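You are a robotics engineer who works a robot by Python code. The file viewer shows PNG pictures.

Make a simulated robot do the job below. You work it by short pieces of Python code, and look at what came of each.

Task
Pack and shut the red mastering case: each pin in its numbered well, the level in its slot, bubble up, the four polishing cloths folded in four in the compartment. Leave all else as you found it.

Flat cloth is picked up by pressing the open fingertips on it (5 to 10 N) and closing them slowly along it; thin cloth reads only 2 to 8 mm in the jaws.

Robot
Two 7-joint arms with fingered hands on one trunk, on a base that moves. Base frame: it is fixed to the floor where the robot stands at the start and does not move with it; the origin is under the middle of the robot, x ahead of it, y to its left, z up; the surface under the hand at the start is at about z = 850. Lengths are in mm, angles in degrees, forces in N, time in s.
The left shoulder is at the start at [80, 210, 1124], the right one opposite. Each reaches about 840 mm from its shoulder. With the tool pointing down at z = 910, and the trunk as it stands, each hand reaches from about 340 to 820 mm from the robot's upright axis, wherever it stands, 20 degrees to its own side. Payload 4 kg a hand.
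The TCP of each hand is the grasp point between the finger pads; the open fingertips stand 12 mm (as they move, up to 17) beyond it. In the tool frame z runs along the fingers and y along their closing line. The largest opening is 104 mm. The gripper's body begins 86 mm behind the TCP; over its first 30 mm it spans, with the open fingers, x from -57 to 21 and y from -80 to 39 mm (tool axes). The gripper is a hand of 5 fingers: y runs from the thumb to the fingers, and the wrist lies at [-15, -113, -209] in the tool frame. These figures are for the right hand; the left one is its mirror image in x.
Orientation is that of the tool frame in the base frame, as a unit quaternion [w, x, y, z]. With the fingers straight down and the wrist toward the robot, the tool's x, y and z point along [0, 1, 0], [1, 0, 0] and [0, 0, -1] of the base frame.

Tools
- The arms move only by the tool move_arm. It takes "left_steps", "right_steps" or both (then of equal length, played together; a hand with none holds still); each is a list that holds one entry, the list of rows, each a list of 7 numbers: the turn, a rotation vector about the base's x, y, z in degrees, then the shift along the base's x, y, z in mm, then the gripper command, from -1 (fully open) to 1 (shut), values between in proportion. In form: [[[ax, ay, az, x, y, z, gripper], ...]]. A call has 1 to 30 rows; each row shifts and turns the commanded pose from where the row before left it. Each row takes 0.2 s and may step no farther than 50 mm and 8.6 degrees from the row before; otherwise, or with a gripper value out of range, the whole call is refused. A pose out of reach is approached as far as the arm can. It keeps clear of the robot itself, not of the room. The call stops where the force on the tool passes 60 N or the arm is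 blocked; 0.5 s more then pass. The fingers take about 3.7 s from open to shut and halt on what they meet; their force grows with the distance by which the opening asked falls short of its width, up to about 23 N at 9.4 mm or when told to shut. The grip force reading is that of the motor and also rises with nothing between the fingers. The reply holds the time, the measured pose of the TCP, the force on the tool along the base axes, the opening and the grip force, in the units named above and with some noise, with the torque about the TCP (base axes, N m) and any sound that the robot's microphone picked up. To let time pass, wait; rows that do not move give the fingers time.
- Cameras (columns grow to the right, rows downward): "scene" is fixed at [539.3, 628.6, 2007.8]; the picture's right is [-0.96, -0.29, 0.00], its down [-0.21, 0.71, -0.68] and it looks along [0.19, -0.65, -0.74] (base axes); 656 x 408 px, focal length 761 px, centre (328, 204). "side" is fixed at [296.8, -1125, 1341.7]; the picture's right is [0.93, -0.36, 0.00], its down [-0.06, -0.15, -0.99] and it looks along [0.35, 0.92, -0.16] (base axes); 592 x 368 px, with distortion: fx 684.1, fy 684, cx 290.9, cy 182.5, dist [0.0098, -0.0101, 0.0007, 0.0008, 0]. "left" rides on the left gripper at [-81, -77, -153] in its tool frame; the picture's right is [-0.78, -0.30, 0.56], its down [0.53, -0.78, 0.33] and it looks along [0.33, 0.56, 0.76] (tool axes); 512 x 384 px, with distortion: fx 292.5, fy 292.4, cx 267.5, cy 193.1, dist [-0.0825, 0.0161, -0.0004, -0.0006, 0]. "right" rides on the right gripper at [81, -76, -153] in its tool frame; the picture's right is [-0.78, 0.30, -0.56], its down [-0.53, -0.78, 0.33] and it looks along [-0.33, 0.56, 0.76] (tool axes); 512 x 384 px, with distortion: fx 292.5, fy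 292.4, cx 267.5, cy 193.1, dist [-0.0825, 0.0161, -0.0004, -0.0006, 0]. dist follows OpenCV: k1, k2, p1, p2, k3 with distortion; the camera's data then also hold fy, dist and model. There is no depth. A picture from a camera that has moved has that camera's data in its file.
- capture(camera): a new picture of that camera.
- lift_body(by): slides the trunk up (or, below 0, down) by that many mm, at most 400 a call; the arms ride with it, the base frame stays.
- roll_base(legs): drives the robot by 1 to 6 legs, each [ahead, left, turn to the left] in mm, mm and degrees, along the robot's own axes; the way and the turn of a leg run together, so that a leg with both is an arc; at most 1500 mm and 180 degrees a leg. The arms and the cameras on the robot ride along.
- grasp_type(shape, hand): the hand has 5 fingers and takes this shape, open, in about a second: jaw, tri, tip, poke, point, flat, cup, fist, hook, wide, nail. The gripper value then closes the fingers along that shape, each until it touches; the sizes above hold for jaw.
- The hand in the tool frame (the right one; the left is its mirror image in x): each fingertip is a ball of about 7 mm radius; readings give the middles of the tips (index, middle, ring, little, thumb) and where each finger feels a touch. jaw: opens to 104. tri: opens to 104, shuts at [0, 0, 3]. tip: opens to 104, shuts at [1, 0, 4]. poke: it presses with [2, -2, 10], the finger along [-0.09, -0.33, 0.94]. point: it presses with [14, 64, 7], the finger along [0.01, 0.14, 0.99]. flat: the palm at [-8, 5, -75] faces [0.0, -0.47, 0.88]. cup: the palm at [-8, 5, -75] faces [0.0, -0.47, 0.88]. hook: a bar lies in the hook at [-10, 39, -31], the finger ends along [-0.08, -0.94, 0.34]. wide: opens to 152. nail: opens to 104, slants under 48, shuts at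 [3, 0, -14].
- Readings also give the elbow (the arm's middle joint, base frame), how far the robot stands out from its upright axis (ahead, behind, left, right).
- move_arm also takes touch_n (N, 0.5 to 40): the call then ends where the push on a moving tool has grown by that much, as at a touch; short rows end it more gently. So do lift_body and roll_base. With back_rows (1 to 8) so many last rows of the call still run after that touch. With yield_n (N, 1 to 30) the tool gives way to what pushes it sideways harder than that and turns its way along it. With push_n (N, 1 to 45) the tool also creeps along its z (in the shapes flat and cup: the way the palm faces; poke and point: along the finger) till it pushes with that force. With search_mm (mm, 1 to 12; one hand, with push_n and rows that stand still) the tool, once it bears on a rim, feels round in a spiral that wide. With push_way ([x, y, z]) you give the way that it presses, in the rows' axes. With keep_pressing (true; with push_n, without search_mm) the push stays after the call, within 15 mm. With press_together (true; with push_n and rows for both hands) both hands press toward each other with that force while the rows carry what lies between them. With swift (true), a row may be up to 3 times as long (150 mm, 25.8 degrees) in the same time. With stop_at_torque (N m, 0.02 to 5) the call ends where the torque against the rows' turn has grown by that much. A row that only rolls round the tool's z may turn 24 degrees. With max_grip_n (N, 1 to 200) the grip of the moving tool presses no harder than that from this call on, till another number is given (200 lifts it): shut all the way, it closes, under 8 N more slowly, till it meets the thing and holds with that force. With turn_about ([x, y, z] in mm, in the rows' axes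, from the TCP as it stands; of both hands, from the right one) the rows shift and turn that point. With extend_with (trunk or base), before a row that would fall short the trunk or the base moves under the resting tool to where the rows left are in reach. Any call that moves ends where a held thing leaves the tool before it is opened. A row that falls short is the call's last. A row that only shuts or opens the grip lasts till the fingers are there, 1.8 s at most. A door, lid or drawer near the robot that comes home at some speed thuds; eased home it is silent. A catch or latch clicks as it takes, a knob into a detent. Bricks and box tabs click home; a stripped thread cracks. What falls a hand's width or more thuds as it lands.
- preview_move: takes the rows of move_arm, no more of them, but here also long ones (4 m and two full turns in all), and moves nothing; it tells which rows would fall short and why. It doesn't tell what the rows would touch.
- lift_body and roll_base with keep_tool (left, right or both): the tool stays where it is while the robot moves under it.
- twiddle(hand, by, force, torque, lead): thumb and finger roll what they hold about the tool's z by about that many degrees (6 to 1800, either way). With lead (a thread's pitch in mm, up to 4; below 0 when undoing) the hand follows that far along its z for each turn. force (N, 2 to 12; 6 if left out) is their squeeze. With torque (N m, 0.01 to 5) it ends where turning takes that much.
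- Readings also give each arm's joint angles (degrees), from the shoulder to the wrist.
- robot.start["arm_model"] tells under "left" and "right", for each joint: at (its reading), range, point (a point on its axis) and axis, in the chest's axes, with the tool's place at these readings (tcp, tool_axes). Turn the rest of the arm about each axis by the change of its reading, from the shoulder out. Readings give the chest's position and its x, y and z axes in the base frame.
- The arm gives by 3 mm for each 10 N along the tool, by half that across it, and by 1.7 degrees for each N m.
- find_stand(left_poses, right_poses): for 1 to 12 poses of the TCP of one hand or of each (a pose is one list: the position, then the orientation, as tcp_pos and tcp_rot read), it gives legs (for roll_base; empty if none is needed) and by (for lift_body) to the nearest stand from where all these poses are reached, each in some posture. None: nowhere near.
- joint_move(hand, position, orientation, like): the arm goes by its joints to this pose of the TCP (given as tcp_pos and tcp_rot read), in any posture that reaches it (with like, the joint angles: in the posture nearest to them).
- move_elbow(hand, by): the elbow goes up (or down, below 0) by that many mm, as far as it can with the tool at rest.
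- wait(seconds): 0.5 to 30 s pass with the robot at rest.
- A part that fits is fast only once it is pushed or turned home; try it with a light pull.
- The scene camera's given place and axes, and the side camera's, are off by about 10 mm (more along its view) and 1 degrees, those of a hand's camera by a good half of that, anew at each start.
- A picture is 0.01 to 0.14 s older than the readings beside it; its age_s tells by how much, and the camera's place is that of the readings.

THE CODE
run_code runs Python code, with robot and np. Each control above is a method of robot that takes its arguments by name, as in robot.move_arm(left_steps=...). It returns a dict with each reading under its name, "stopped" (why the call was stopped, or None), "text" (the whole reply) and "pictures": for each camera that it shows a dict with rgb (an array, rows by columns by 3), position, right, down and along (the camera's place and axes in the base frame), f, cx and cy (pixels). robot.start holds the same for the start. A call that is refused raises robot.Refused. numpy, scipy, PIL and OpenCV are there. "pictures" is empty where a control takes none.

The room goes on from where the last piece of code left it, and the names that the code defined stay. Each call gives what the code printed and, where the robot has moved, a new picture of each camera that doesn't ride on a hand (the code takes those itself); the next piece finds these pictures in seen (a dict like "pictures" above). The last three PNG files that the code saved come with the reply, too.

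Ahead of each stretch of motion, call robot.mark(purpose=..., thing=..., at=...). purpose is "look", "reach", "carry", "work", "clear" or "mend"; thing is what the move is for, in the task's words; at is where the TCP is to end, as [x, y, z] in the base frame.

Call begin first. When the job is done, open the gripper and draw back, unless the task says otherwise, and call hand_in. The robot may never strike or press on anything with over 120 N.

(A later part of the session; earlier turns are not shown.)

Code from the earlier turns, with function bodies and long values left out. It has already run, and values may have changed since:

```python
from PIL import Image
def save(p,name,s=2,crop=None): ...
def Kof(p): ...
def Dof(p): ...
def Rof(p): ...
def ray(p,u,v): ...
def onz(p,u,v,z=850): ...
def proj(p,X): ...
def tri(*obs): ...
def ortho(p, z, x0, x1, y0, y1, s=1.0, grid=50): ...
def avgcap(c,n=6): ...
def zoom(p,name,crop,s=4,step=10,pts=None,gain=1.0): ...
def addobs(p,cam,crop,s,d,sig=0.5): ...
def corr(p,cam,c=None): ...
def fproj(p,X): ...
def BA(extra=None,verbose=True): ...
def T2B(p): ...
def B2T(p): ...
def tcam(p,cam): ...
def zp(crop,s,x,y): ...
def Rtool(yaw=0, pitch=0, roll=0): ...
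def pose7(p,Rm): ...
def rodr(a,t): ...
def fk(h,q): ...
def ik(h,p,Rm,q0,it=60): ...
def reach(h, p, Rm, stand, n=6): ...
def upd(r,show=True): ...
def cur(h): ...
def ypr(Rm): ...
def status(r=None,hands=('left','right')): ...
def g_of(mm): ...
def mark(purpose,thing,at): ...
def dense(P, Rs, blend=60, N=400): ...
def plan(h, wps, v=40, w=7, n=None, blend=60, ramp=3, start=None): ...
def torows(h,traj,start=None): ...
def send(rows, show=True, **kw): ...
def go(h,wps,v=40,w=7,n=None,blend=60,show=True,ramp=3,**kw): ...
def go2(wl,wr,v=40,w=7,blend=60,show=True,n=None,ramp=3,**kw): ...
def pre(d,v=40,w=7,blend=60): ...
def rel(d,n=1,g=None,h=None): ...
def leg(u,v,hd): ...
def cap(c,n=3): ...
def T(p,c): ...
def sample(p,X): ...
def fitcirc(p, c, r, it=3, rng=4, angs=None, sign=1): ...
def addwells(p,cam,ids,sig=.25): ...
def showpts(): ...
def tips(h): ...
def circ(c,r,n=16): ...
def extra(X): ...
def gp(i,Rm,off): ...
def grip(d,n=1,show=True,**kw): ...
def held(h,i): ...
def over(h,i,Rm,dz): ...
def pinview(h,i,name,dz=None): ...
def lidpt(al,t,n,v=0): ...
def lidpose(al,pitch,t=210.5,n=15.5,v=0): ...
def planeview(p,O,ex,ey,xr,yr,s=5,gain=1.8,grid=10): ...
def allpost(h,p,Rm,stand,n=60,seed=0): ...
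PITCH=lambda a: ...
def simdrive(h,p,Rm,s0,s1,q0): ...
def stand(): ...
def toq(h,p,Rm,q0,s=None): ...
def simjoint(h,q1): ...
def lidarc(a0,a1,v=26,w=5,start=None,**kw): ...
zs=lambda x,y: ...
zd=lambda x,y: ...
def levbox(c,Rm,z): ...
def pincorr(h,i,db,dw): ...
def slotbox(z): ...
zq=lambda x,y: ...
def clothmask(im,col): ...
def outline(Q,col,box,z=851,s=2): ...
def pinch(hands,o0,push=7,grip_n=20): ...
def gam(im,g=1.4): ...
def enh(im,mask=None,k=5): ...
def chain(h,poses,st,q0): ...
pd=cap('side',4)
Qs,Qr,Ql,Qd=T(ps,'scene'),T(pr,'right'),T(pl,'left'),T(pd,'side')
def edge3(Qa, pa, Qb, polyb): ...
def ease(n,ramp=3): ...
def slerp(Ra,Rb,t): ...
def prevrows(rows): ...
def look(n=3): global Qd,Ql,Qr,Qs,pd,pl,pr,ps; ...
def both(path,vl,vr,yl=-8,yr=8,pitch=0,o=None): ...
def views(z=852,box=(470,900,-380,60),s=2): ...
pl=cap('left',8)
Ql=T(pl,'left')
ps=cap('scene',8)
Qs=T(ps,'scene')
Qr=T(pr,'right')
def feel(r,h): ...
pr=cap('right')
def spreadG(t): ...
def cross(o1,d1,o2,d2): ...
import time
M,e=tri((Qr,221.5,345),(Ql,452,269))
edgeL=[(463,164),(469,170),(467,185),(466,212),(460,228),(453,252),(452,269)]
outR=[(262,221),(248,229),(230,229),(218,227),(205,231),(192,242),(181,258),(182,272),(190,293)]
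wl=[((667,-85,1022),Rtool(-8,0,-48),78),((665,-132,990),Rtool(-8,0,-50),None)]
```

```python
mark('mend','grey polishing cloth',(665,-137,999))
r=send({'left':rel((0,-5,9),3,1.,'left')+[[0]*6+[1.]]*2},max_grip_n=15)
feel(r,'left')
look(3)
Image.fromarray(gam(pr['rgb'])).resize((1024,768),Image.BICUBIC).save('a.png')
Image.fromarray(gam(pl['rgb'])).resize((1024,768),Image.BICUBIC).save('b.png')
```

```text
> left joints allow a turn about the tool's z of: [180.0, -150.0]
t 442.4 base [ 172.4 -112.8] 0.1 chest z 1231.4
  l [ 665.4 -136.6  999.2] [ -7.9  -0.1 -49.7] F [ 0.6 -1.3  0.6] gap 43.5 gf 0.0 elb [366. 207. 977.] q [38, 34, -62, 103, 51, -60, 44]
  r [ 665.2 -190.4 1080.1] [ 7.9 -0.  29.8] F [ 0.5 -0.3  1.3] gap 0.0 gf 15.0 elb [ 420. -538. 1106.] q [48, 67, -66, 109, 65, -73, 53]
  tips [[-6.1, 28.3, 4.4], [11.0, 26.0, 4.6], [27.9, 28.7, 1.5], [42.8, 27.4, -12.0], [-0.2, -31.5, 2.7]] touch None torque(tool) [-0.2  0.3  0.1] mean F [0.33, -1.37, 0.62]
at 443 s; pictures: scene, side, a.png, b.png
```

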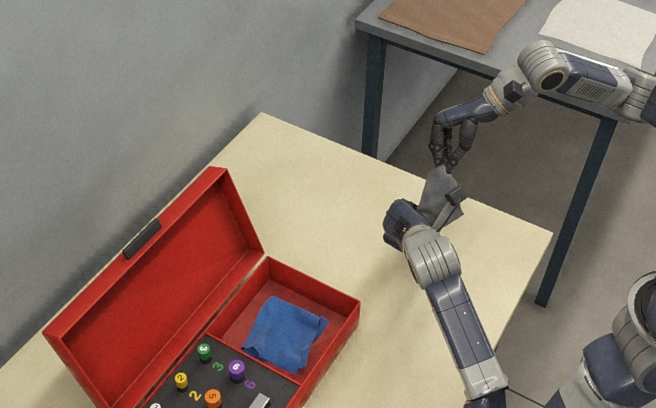

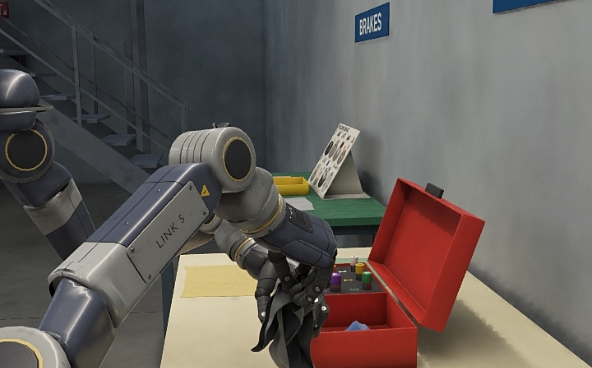

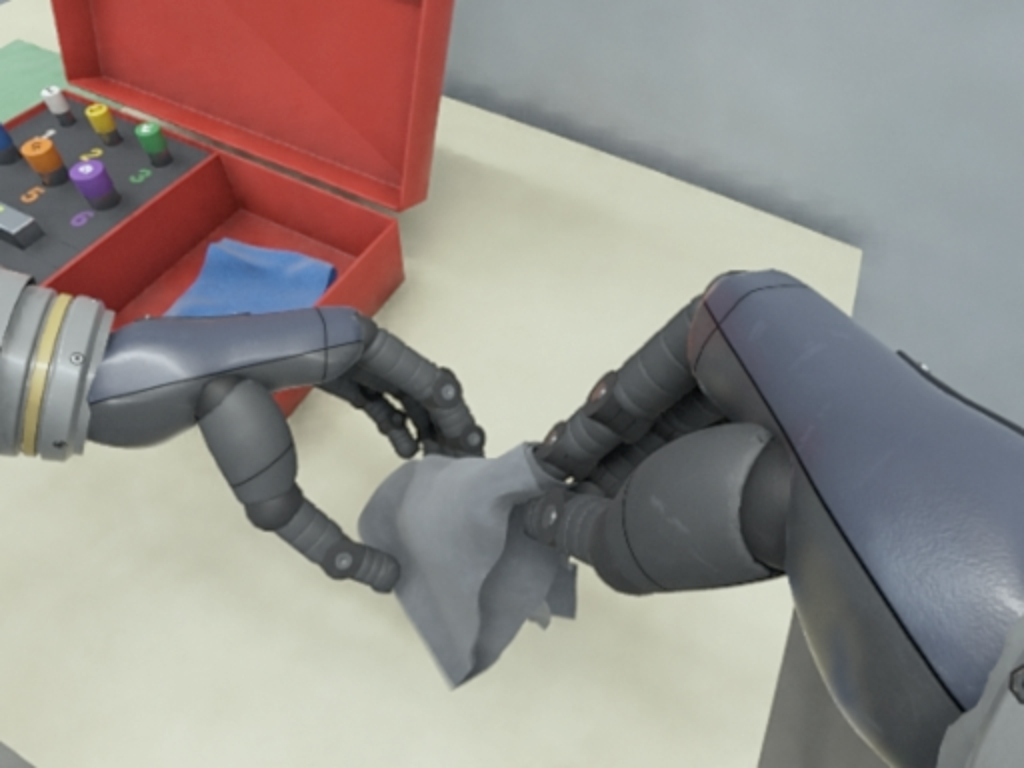

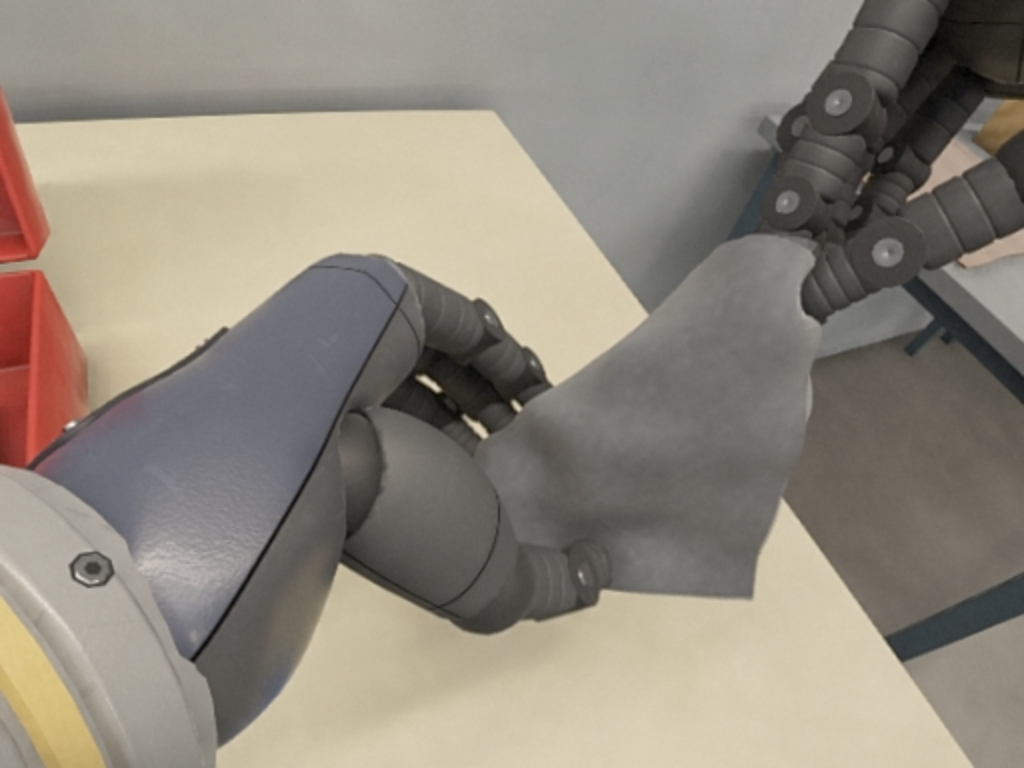

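```python
r=send({'left':[[0]*6+[1.]]*6},max_grip_n=15)
feel(r,'left')
look(3)
Image.fromarray(gam(pr['rgb'])).resize((1024,768),Image.BICUBIC).save('a.png')
Image.fromarray(gam(pl['rgb'])).resize((1024,768),Image.BICUBIC).save('b.png')
```

```text
> left joints allow a turn about the tool's z of: [180.0, -150.0]
t 446.4 base [ 172.4 -112.8] 0.1 chest z 1231.4
  l [ 665.4 -136.6  999.2] [ -7.9  -0.1 -49.7] F [ 0.8 -1.4  0.8] gap 0.0 gf 14.6 elb [366. 207. 977.] q [38, 34, -62, 103, 51, -60, 44]
  r [ 665.2 -190.4 1080. ] [ 7.9 -0.  29.8] F [ 0.4 -0.1  1.2] gap 0.0 gf 14.9 elb [ 420. -538. 1106.] q [48, 67, -66, 109, 65, -73, 53]
  tips [[-5.8, 4.0, 3.8], [9.4, 4.4, 4.2], [28.0, 0.3, 0.3], [42.5, 1.6, -11.4], [-0.1, -11.5, 3.3]] touch None torque(tool) [-0.2  0.3  0.1] mean F [0.36, -1.52, 0.75]
at 446 s; pictures: scene, side, a.png, b.png
```

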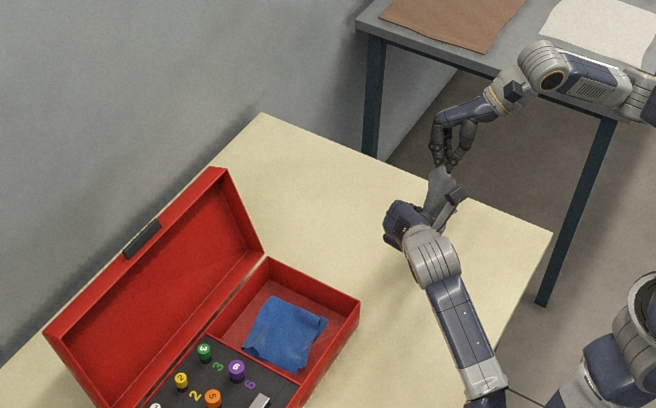

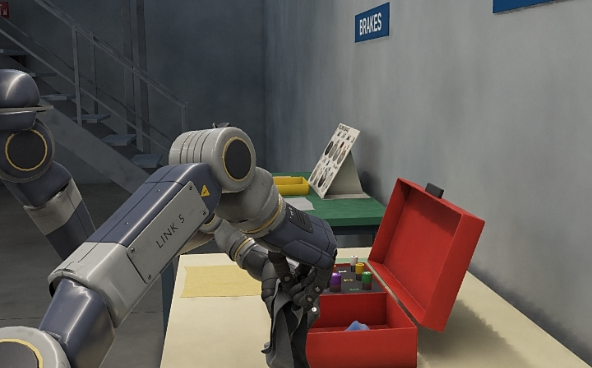

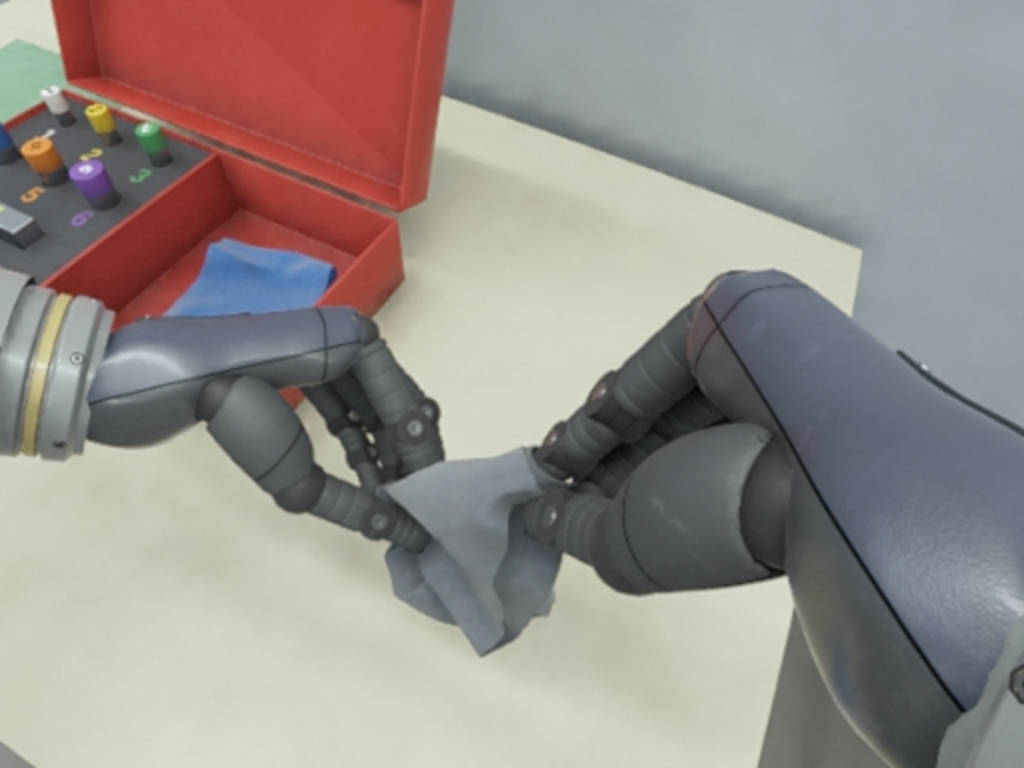

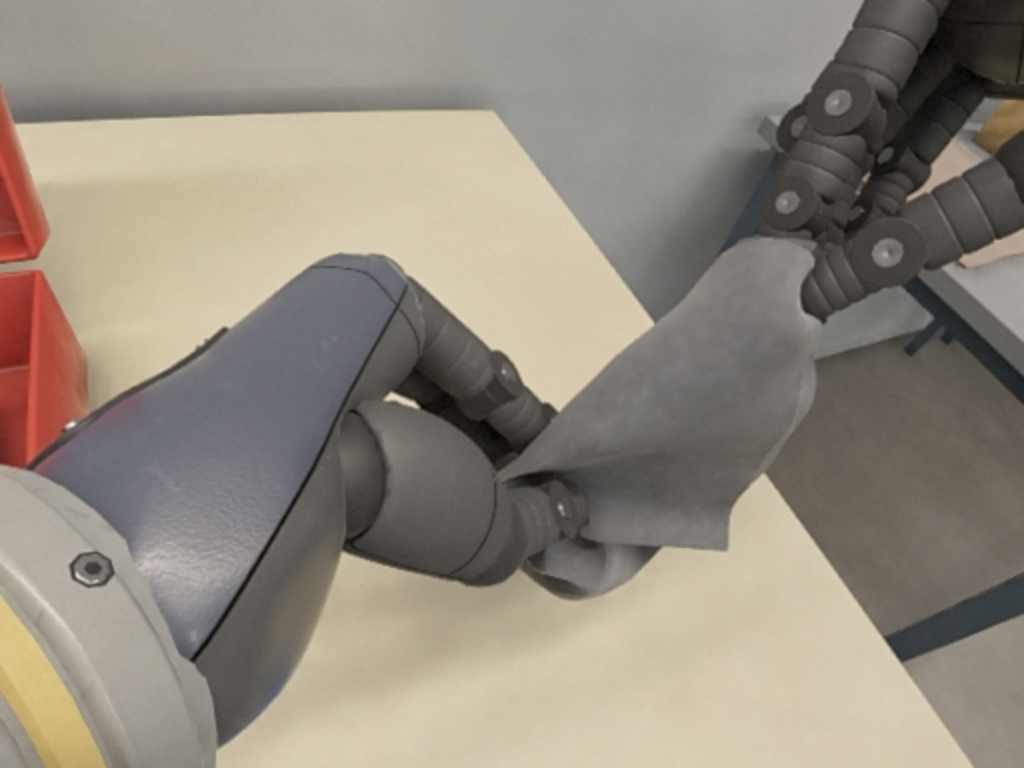

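```python
mark('mend','grey polishing cloth',(660,-270,1060))
r=grip({'right':g_of(30)},1,show=False)
r=go2([((665,-110,1100),Rtool(-8,0,-40),None)],[((665,-240,1090),Rtool(8,0,32),36),((660,-275,1050),Rtool(8,0,35),None)],v=22)
time.sleep(1.5)
look(5)
Image.fromarray(gam(pr['rgb'])).resize((1024,768),Image.BICUBIC).save('a.png')
Image.fromarray(gam(pl['rgb'])).resize((1024,768),Image.BICUBIC).save('b.png')
```

```text
> left joints allow a turn about the tool's z of: [190.0, -140.0]
  > right joints allow a turn about the tool's z of: [170.0, -170.0]
t 449.5 base [ 172.4 -112.8] 0.1 chest z 1232.3
  l [ 664.6 -109.8 1099.8] [ -8.1   0.1 -40.4] F [1.6 0.2 0.1] gap 0.0 gf 15.3 elb [ 443.  237. 1050.] q [33, 55, -53, 108, 56, -77, 57]
  r [ 659.8 -275.2 1050. ] [ 8.  -0.1 35.1] F [-0.   0.1  1.5] gap 33.6 gf 0.1 elb [ 341. -555. 1062.] q [64, 57, -66, 106, 75, -71, 33]
at 450 s; pictures: scene, side, a.png, b.png
```

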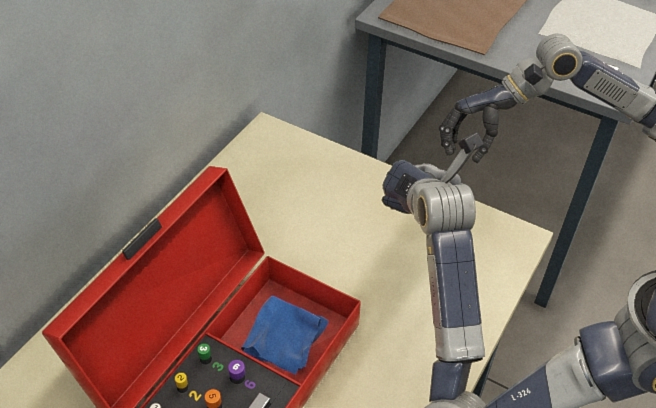

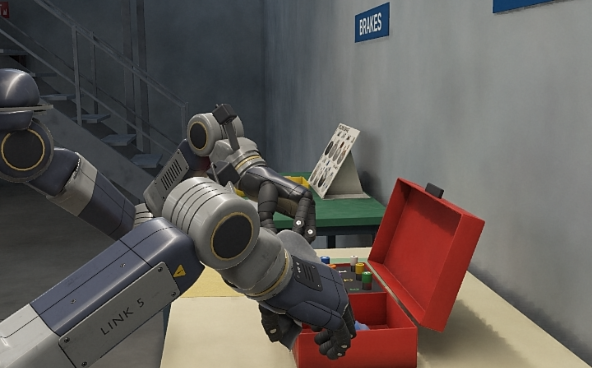

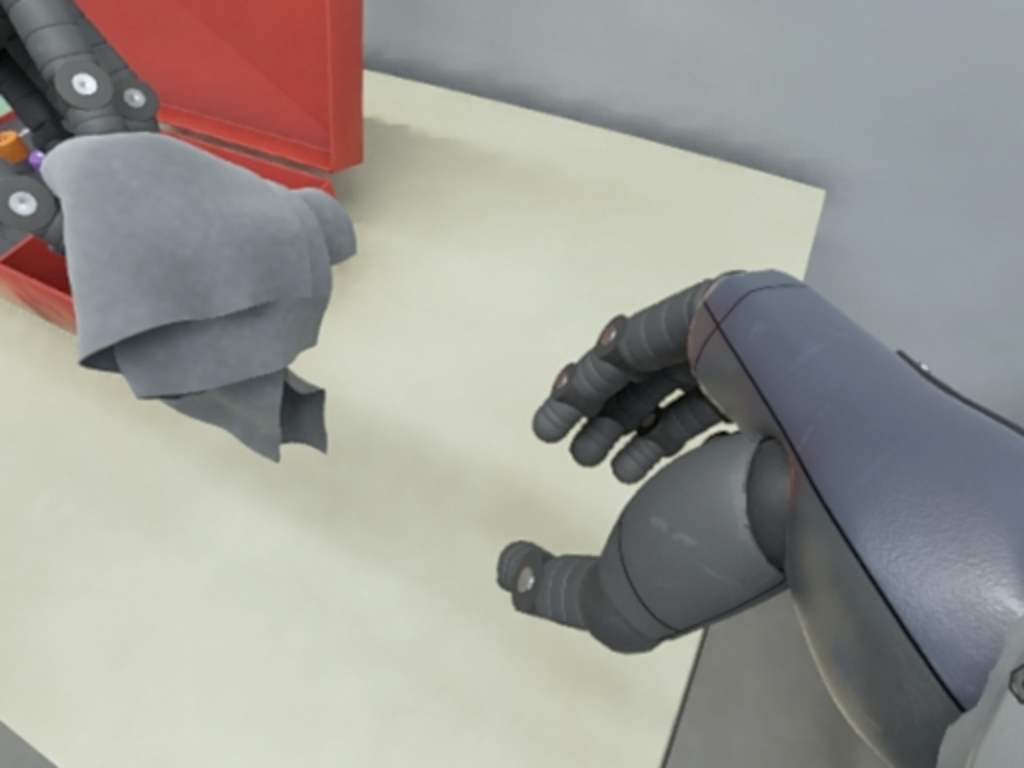

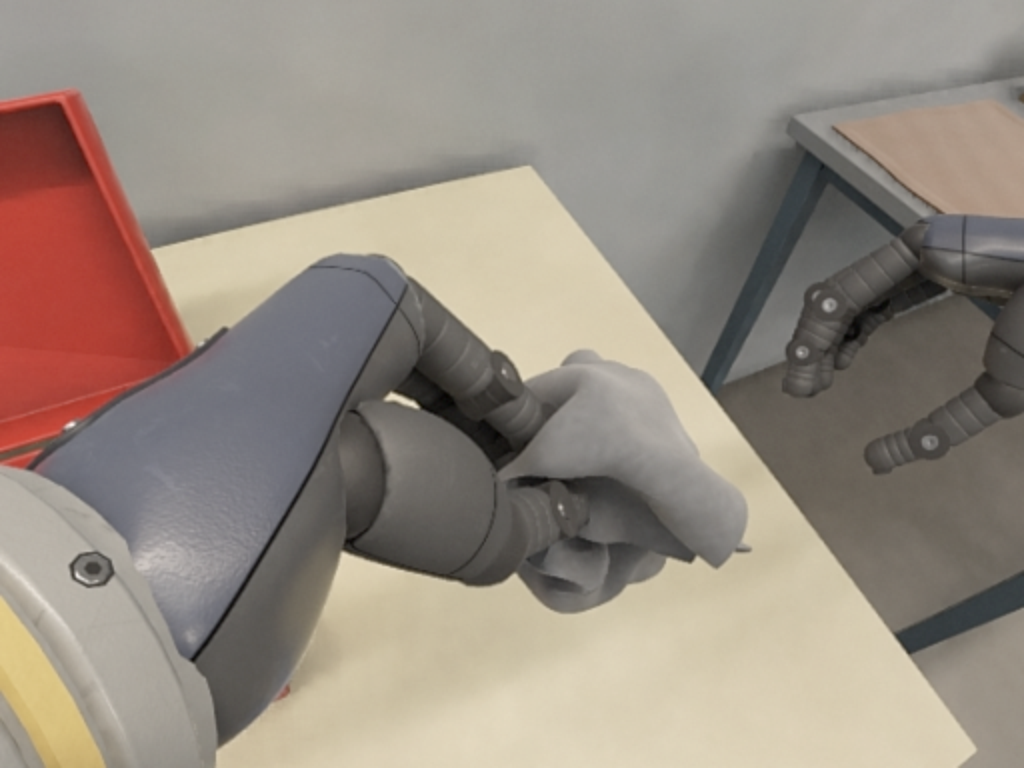

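```python
look(6)
zoom(pr,'a.png',(10,55,190,245),5,gain=1.3)
zoom(pl,'b.png',(245,165,390,315),6,gain=1.3)
zoom(pd,'c.png',(240,215,360,368),6,gain=1.8)
```

```text
at 450 s; pictures: a.png, b.png, c.png
```

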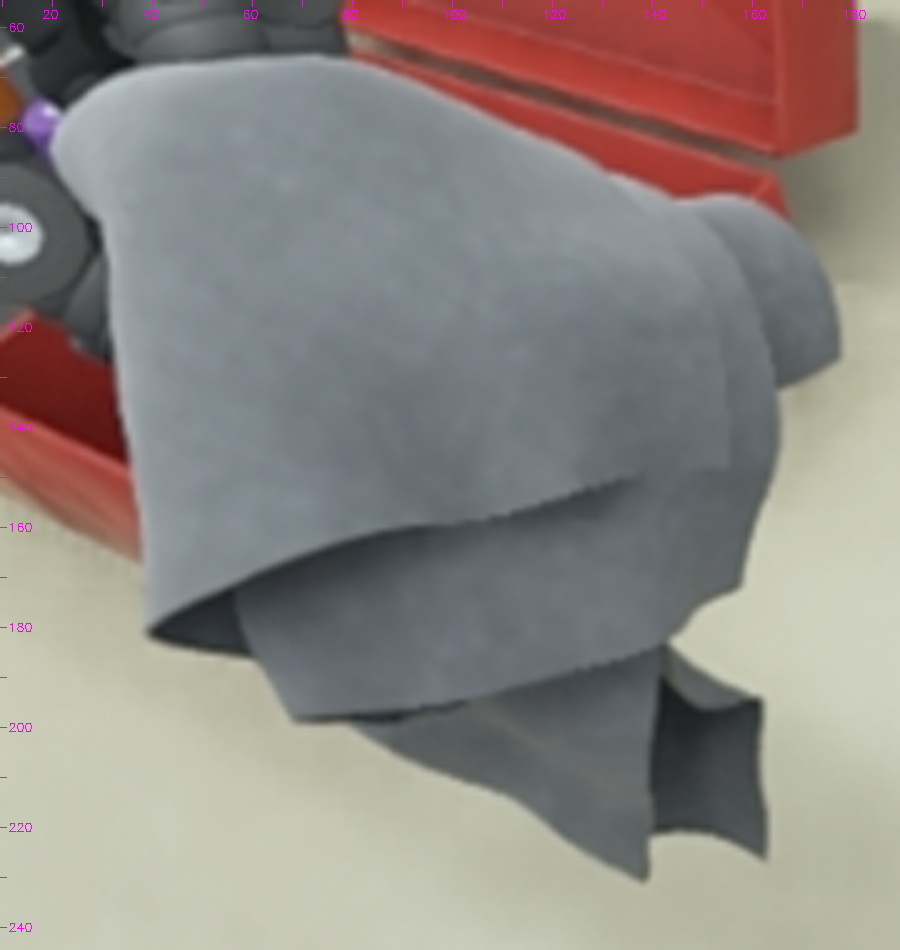

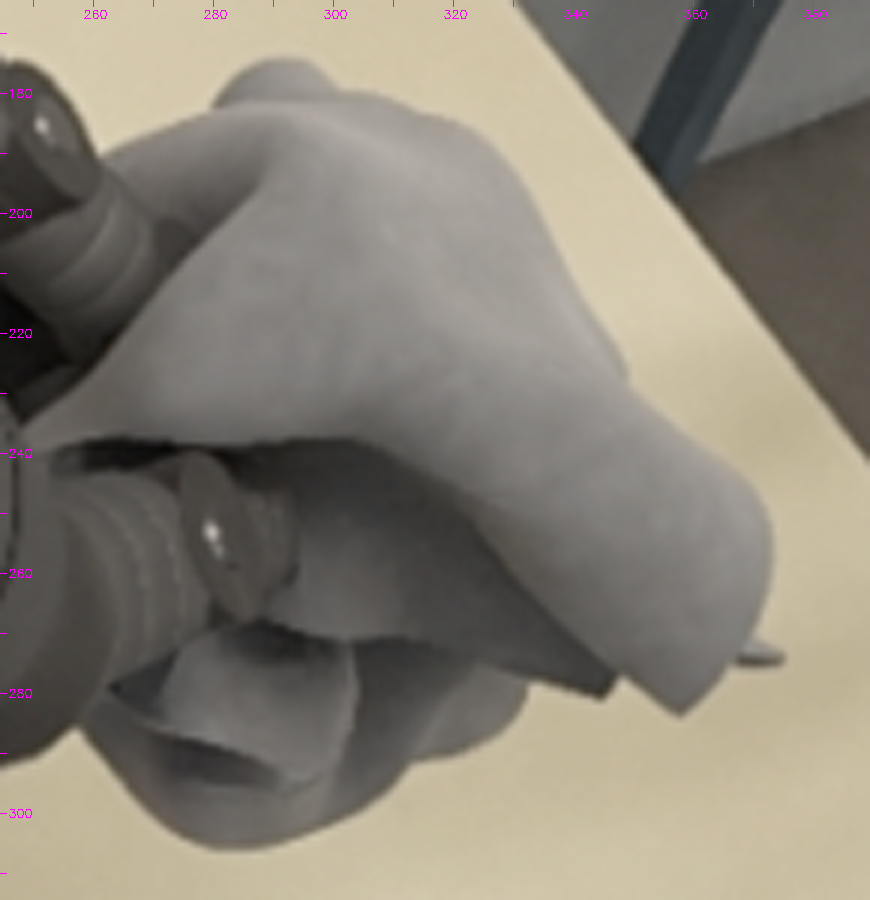

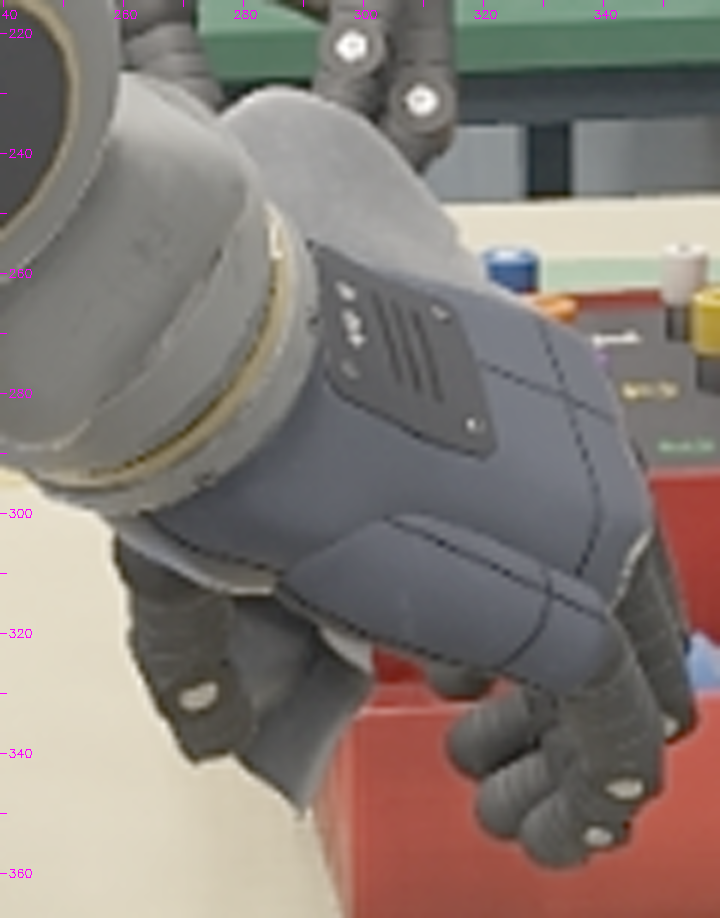

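```python
for nm,a in [('C',(139,231)),('D',(163,227)),('E',(162,194)),('M',(39,181)),('N',(69,198)),('A',(155,148)),('B',(158,172))]:
    for b in [(375,274),(358,283.5),(345,281)]:
        X,e=tri((Qr,*a),(Ql,*b))
        if e[0]<2.5: print(nm,'L',b,np.round(X),e)
    for b in [(290,351),(301,328)]:
        X,e=tri((Qr,*a),(Qd,*b))
        if e[0]<4: print(nm,'S',b,np.round(X),e, 'in left',np.round(proj(Ql,X[None])))
zoom(ps,'a.png',(385,135,485,225),9,gain=1.5)
```

```text
C L (345, 281) [ 635. -173. 1026.] [0.7, 0.7]
D S (290, 351) [ 664. -155.  972.] [0.7, 0.7] in left [[301. 281.]]
E S (301, 328) [ 681. -152. 1002.] [0.6, 0.6] in left [[295. 256.]]
M L (375, 274) [ 615. -155. 1103.] [0.3, 0.3]
M L (358, 283.5) [ 616. -146. 1096.] [0.2, 0.2]
M L (345, 281) [ 620. -141. 1092.] [2.1, 2.1]
N L (375, 274) [ 618. -164. 1089.] [0.0, 0.0]
N L (358, 283.5) [ 619. -155. 1079.] [0.6, 0.6]
N L (345, 281) [ 623. -149. 1075.] [1.9, 1.9]
at 450 s; pictures: a.png
```

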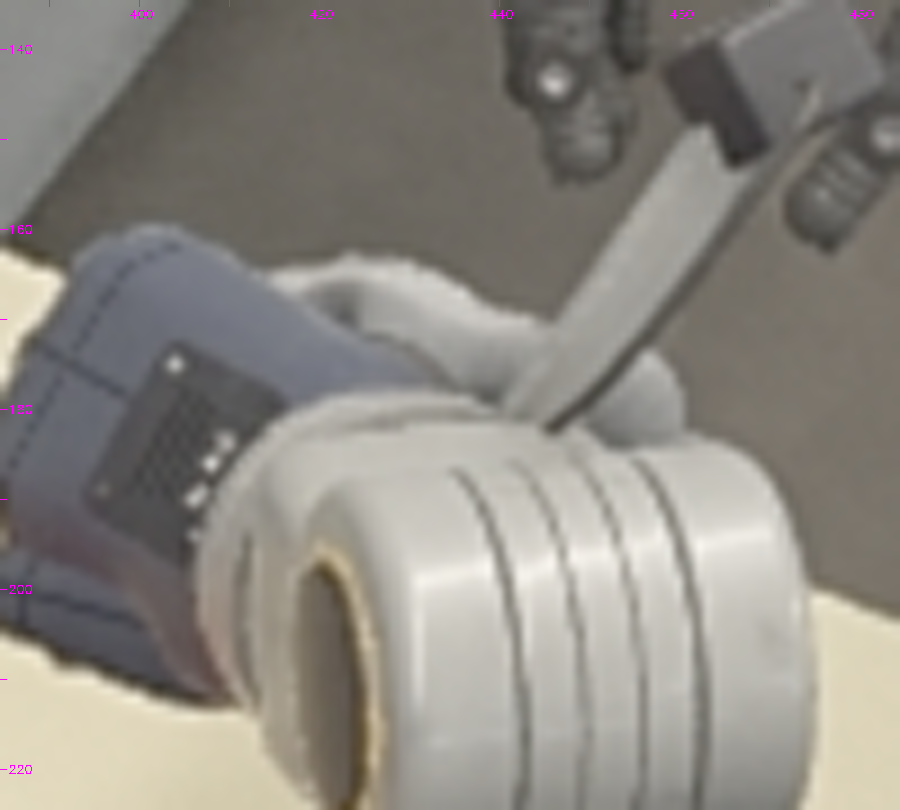

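```python
import copy
Qr0=Qr;pr0=pr
wr=[((640,-232,1000),Rtool(8,0,55),None)]
pre({'right':wr},v=20)
mark('mend','grey polishing cloth',(640,-232,1000))
r=go('right',wr,v=20,w=5)
look(6)
Image.fromarray(gam(pr['rgb'])).resize((1024,768),Image.BICUBIC).save('a.png')
Image.fromarray(gam(pl['rgb'])).resize((1024,768),Image.BICUBIC).save('b.png')
for X in [(635,-173,1026),(664,-155,972),(681,-152,1002),(616,-146,1096),(618,-164,1089)]: print(X,np.round(proj(Qr,np.array([X],float))))
```

```text
7 rows: every row is in reach
right fingertips at the last pose, as now bent (base frame): [[586.0, -382.0, 1003.0], [586.0, -392.0, 989.0], [585.0, -405.0, 977.0], [585.0, -424.0, 972.0], [536.0, -381.0, 998.0]]
  > right joints allow a turn about the tool's z of: [180.0, -160.0]
t 451.8 base [ 172.4 -112.8] 0.1 chest z 1231.5
  l [ 664.4 -109.9 1100.3] [ -8.1   0.2 -40.4] F [ 1.8  0.6 -0.1] gap 0.0 gf 15.0 elb [ 444.  238. 1050.] q [33, 55, -53, 108, 56, -77, 57]
  r [ 640.5 -232.1 1000.6] [ 8.   0.2 54.9] F [-0.7  0.6  0. ] gap 33.6 gf 0.0 elb [ 285. -495.  987.] q [72, 36, -73, 104, 80, -64, 22]
(635, -173, 1026) [[186. 213.]]
(664, -155, 972) [[221. 218.]]
(681, -152, 1002) [[213. 181.]]
(616, -146, 1096) [[ 66. 156.]]
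(618, -164, 1089) [[ 95. 165.]]
at 452 s; pictures: scene, side, a.png, b.png
```

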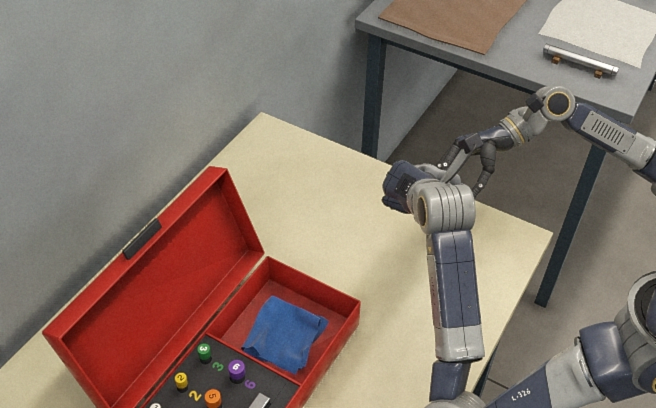

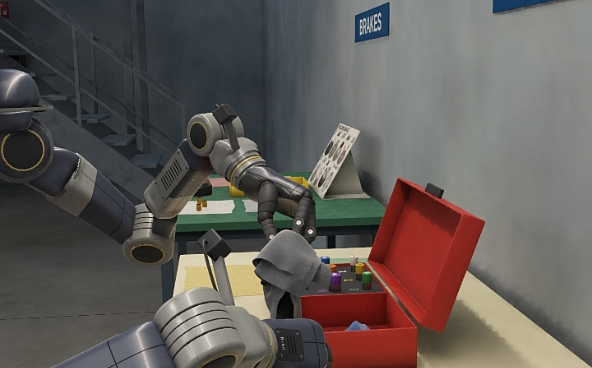

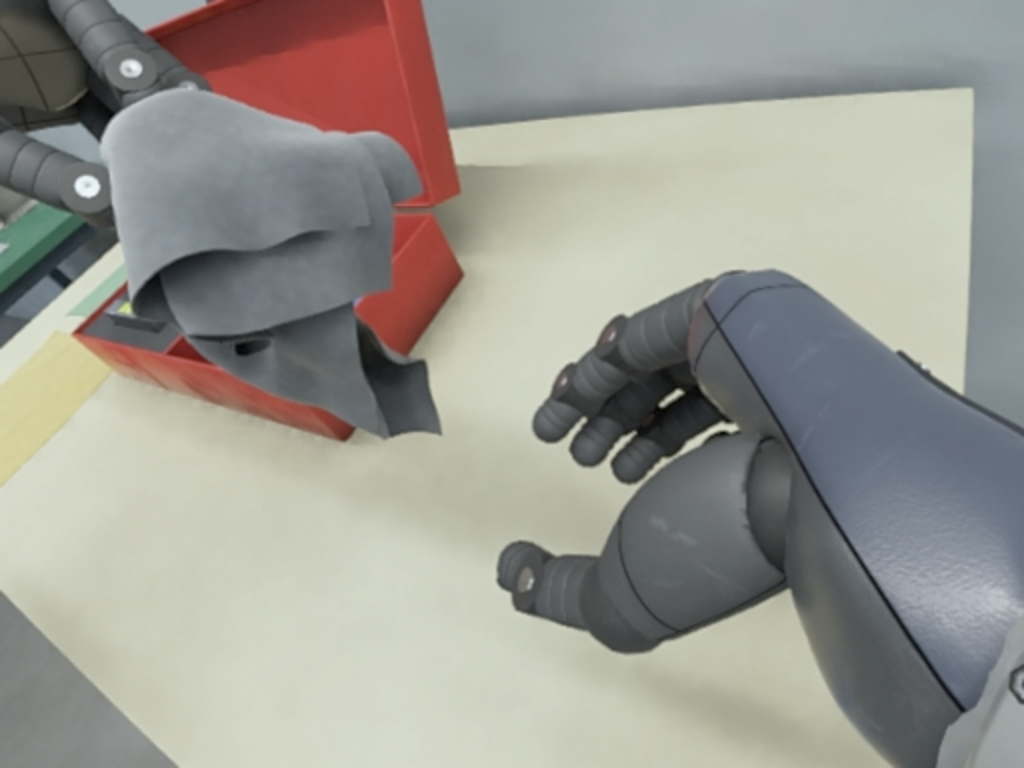

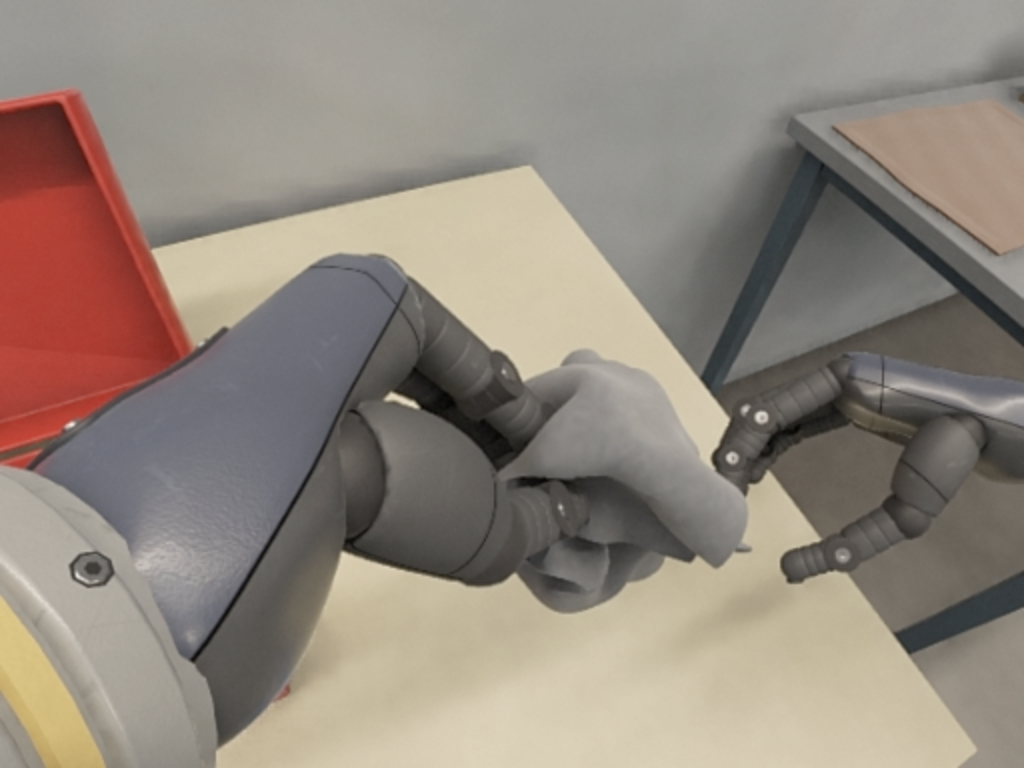

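```python
zoom(pr,'a.png',(45,40,235,235),5,gain=1.3)
zoom(pr,'b.png',(150,135,235,230),10,gain=1.8)
zoom(pd,'c.png',(240,215,340,335),8,gain=1.8)
for nm,a,b in [('C',(139,231),(192,218)),('D',(163,227),(220.5,216.5)),('E',(162,194),(212.5,180)),('M',(39,181),(66,155)),('N',(69,198),(93,167)),('A',(155,148),(185,112)),('B',(158,172),(196,144))]:
    print(nm,*tri((Qr0,*a),(Qr,*b)))
```

```text
C [ 640.8 -160.4 1006.6] [0.5, 0.5]
D [ 660.8 -161.2  980.9] [0.4, 0.4]
E [ 680.5 -153.2 1004.5] [0.0, 0.0]
M [ 616.3 -146.7 1096.6] [0.2, 0.2]
N [ 617.3 -164.2 1089. ] [0.6, 0.6]
A [ 678.8 -173.8 1075.8] [0.1, 0.1]
B [ 674.9 -170.6 1051.9] [0.2, 0.2]
at 452 s; pictures: a.png, b.png, c.png
```

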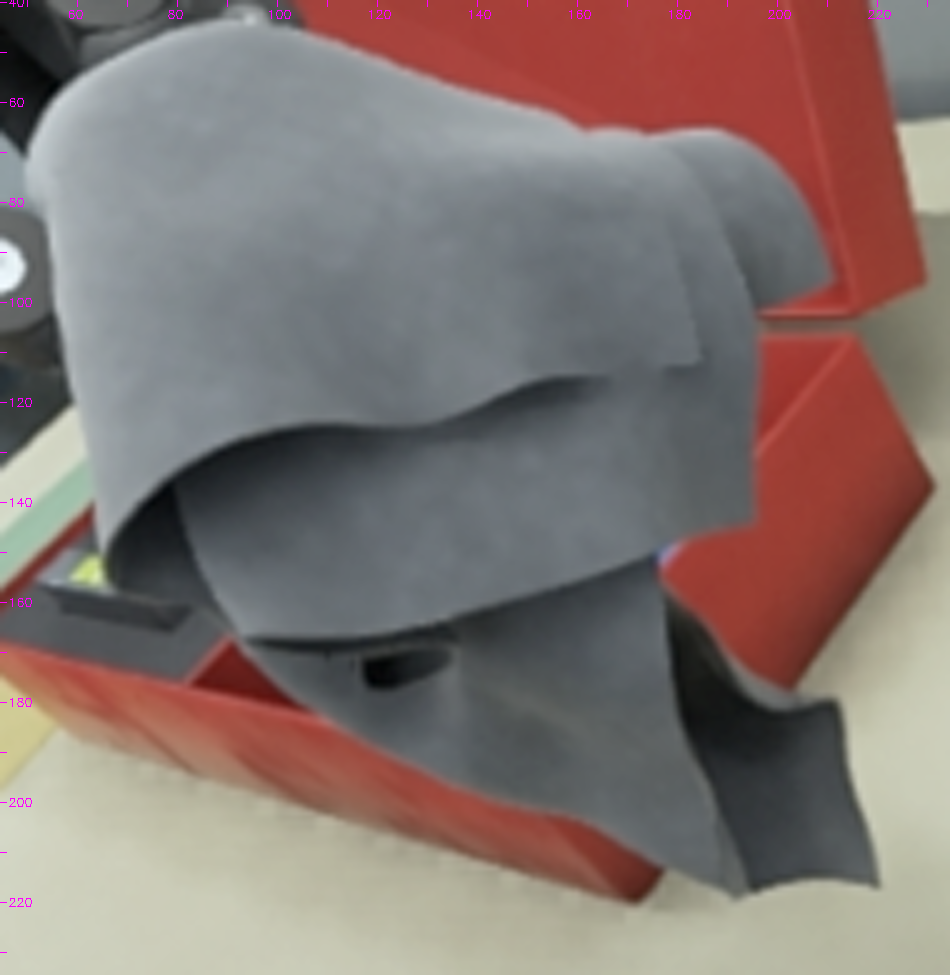

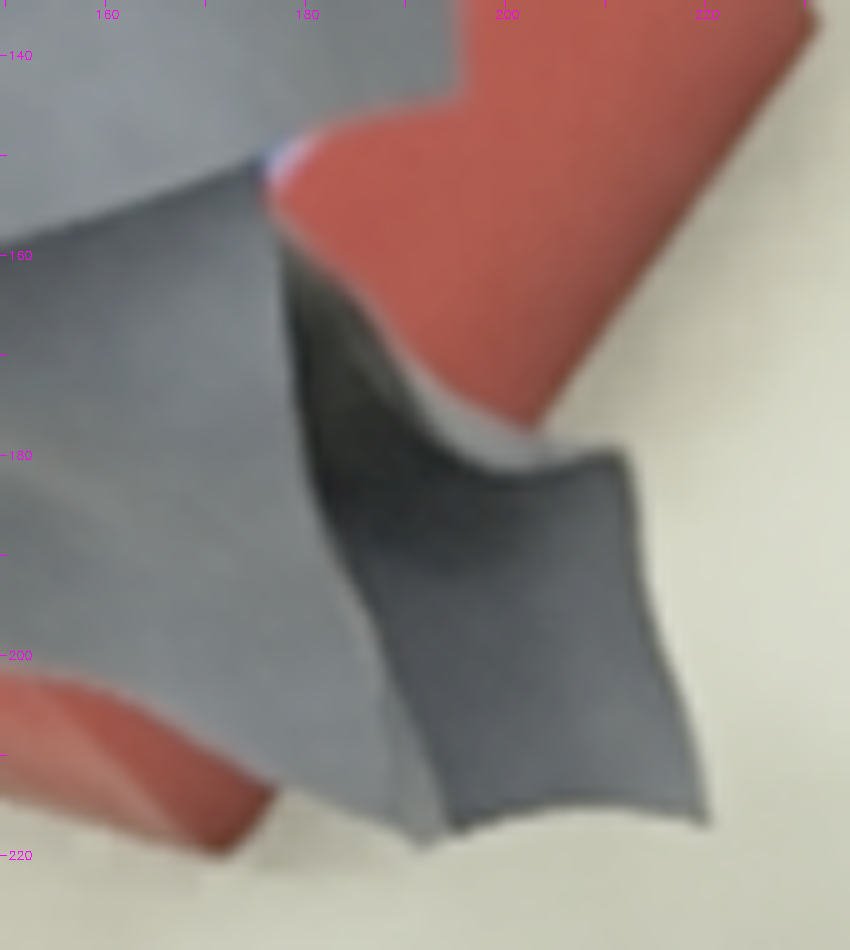

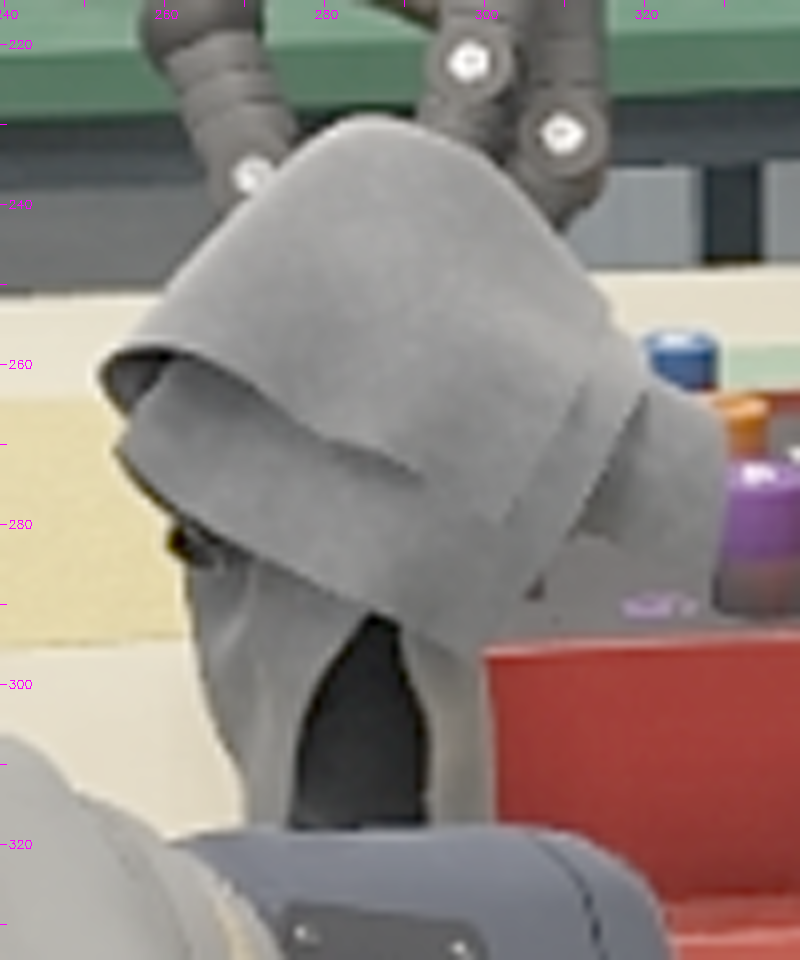

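```python
wr=[((655,-195,994),Rtool(8,0,68),48),((661,-155,999),Rtool(8,0,72),None)]
pre({'right':wr},v=14)
mark('mend','grey polishing cloth',(661,-155,999))
r=go('right',wr,v=14,w=4)
look(4)
zoom(pr,'a.png',(150,120,350,320),5,gain=1.6)
Image.fromarray(gam(pl['rgb'])).resize((1024,768),Image.BICUBIC).save('b.png')
for X in [(641,-160,1007),(661,-161,981),(680,-153,1004)]: print(X,np.round(proj(Qr,np.array([X],float))))
print(np.round(proj(Qr,tips('right'))))
```

```text
9 rows: every row is in reach
right fingertips at the last pose, as now bent (base frame): [[625.0, -314.0, 1003.0], [626.0, -319.0, 986.0], [625.0, -328.0, 971.0], [626.0, -344.0, 961.0], [575.0, -311.0, 997.0]]
  > right joints allow a turn about the tool's z of: [180.0, -120.0]
t 454.1 base [ 172.4 -112.8] 0.1 chest z 1231.6
  l [ 664.4 -109.8 1100.3] [ -8.1   0.2 -40.4] F [ 1.8  0.6 -0.1] gap 0.0 gf 14.8 elb [ 443.  237. 1050.] q [33, 55, -53, 108, 56, -77, 57]
  r [ 660.9 -154.4  998. ] [ 8.2 -0.1 71.7] F [-0.2  1.7  0.6] gap 46.0 gf 0.1 elb [ 299. -453.  964.] q [61, 28, -72, 95, 87, -53, 19]
(641, -160, 1007) [[260. 268.]]
(661, -161, 981) [[297. 259.]]
(680, -153, 1004) [[280. 216.]]
[[279. 204.]
 [296. 216.]
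 [316. 227.]
 [343. 229.]
 [256. 293.]]
at 454 s; pictures: scene, side, a.png, b.png
```

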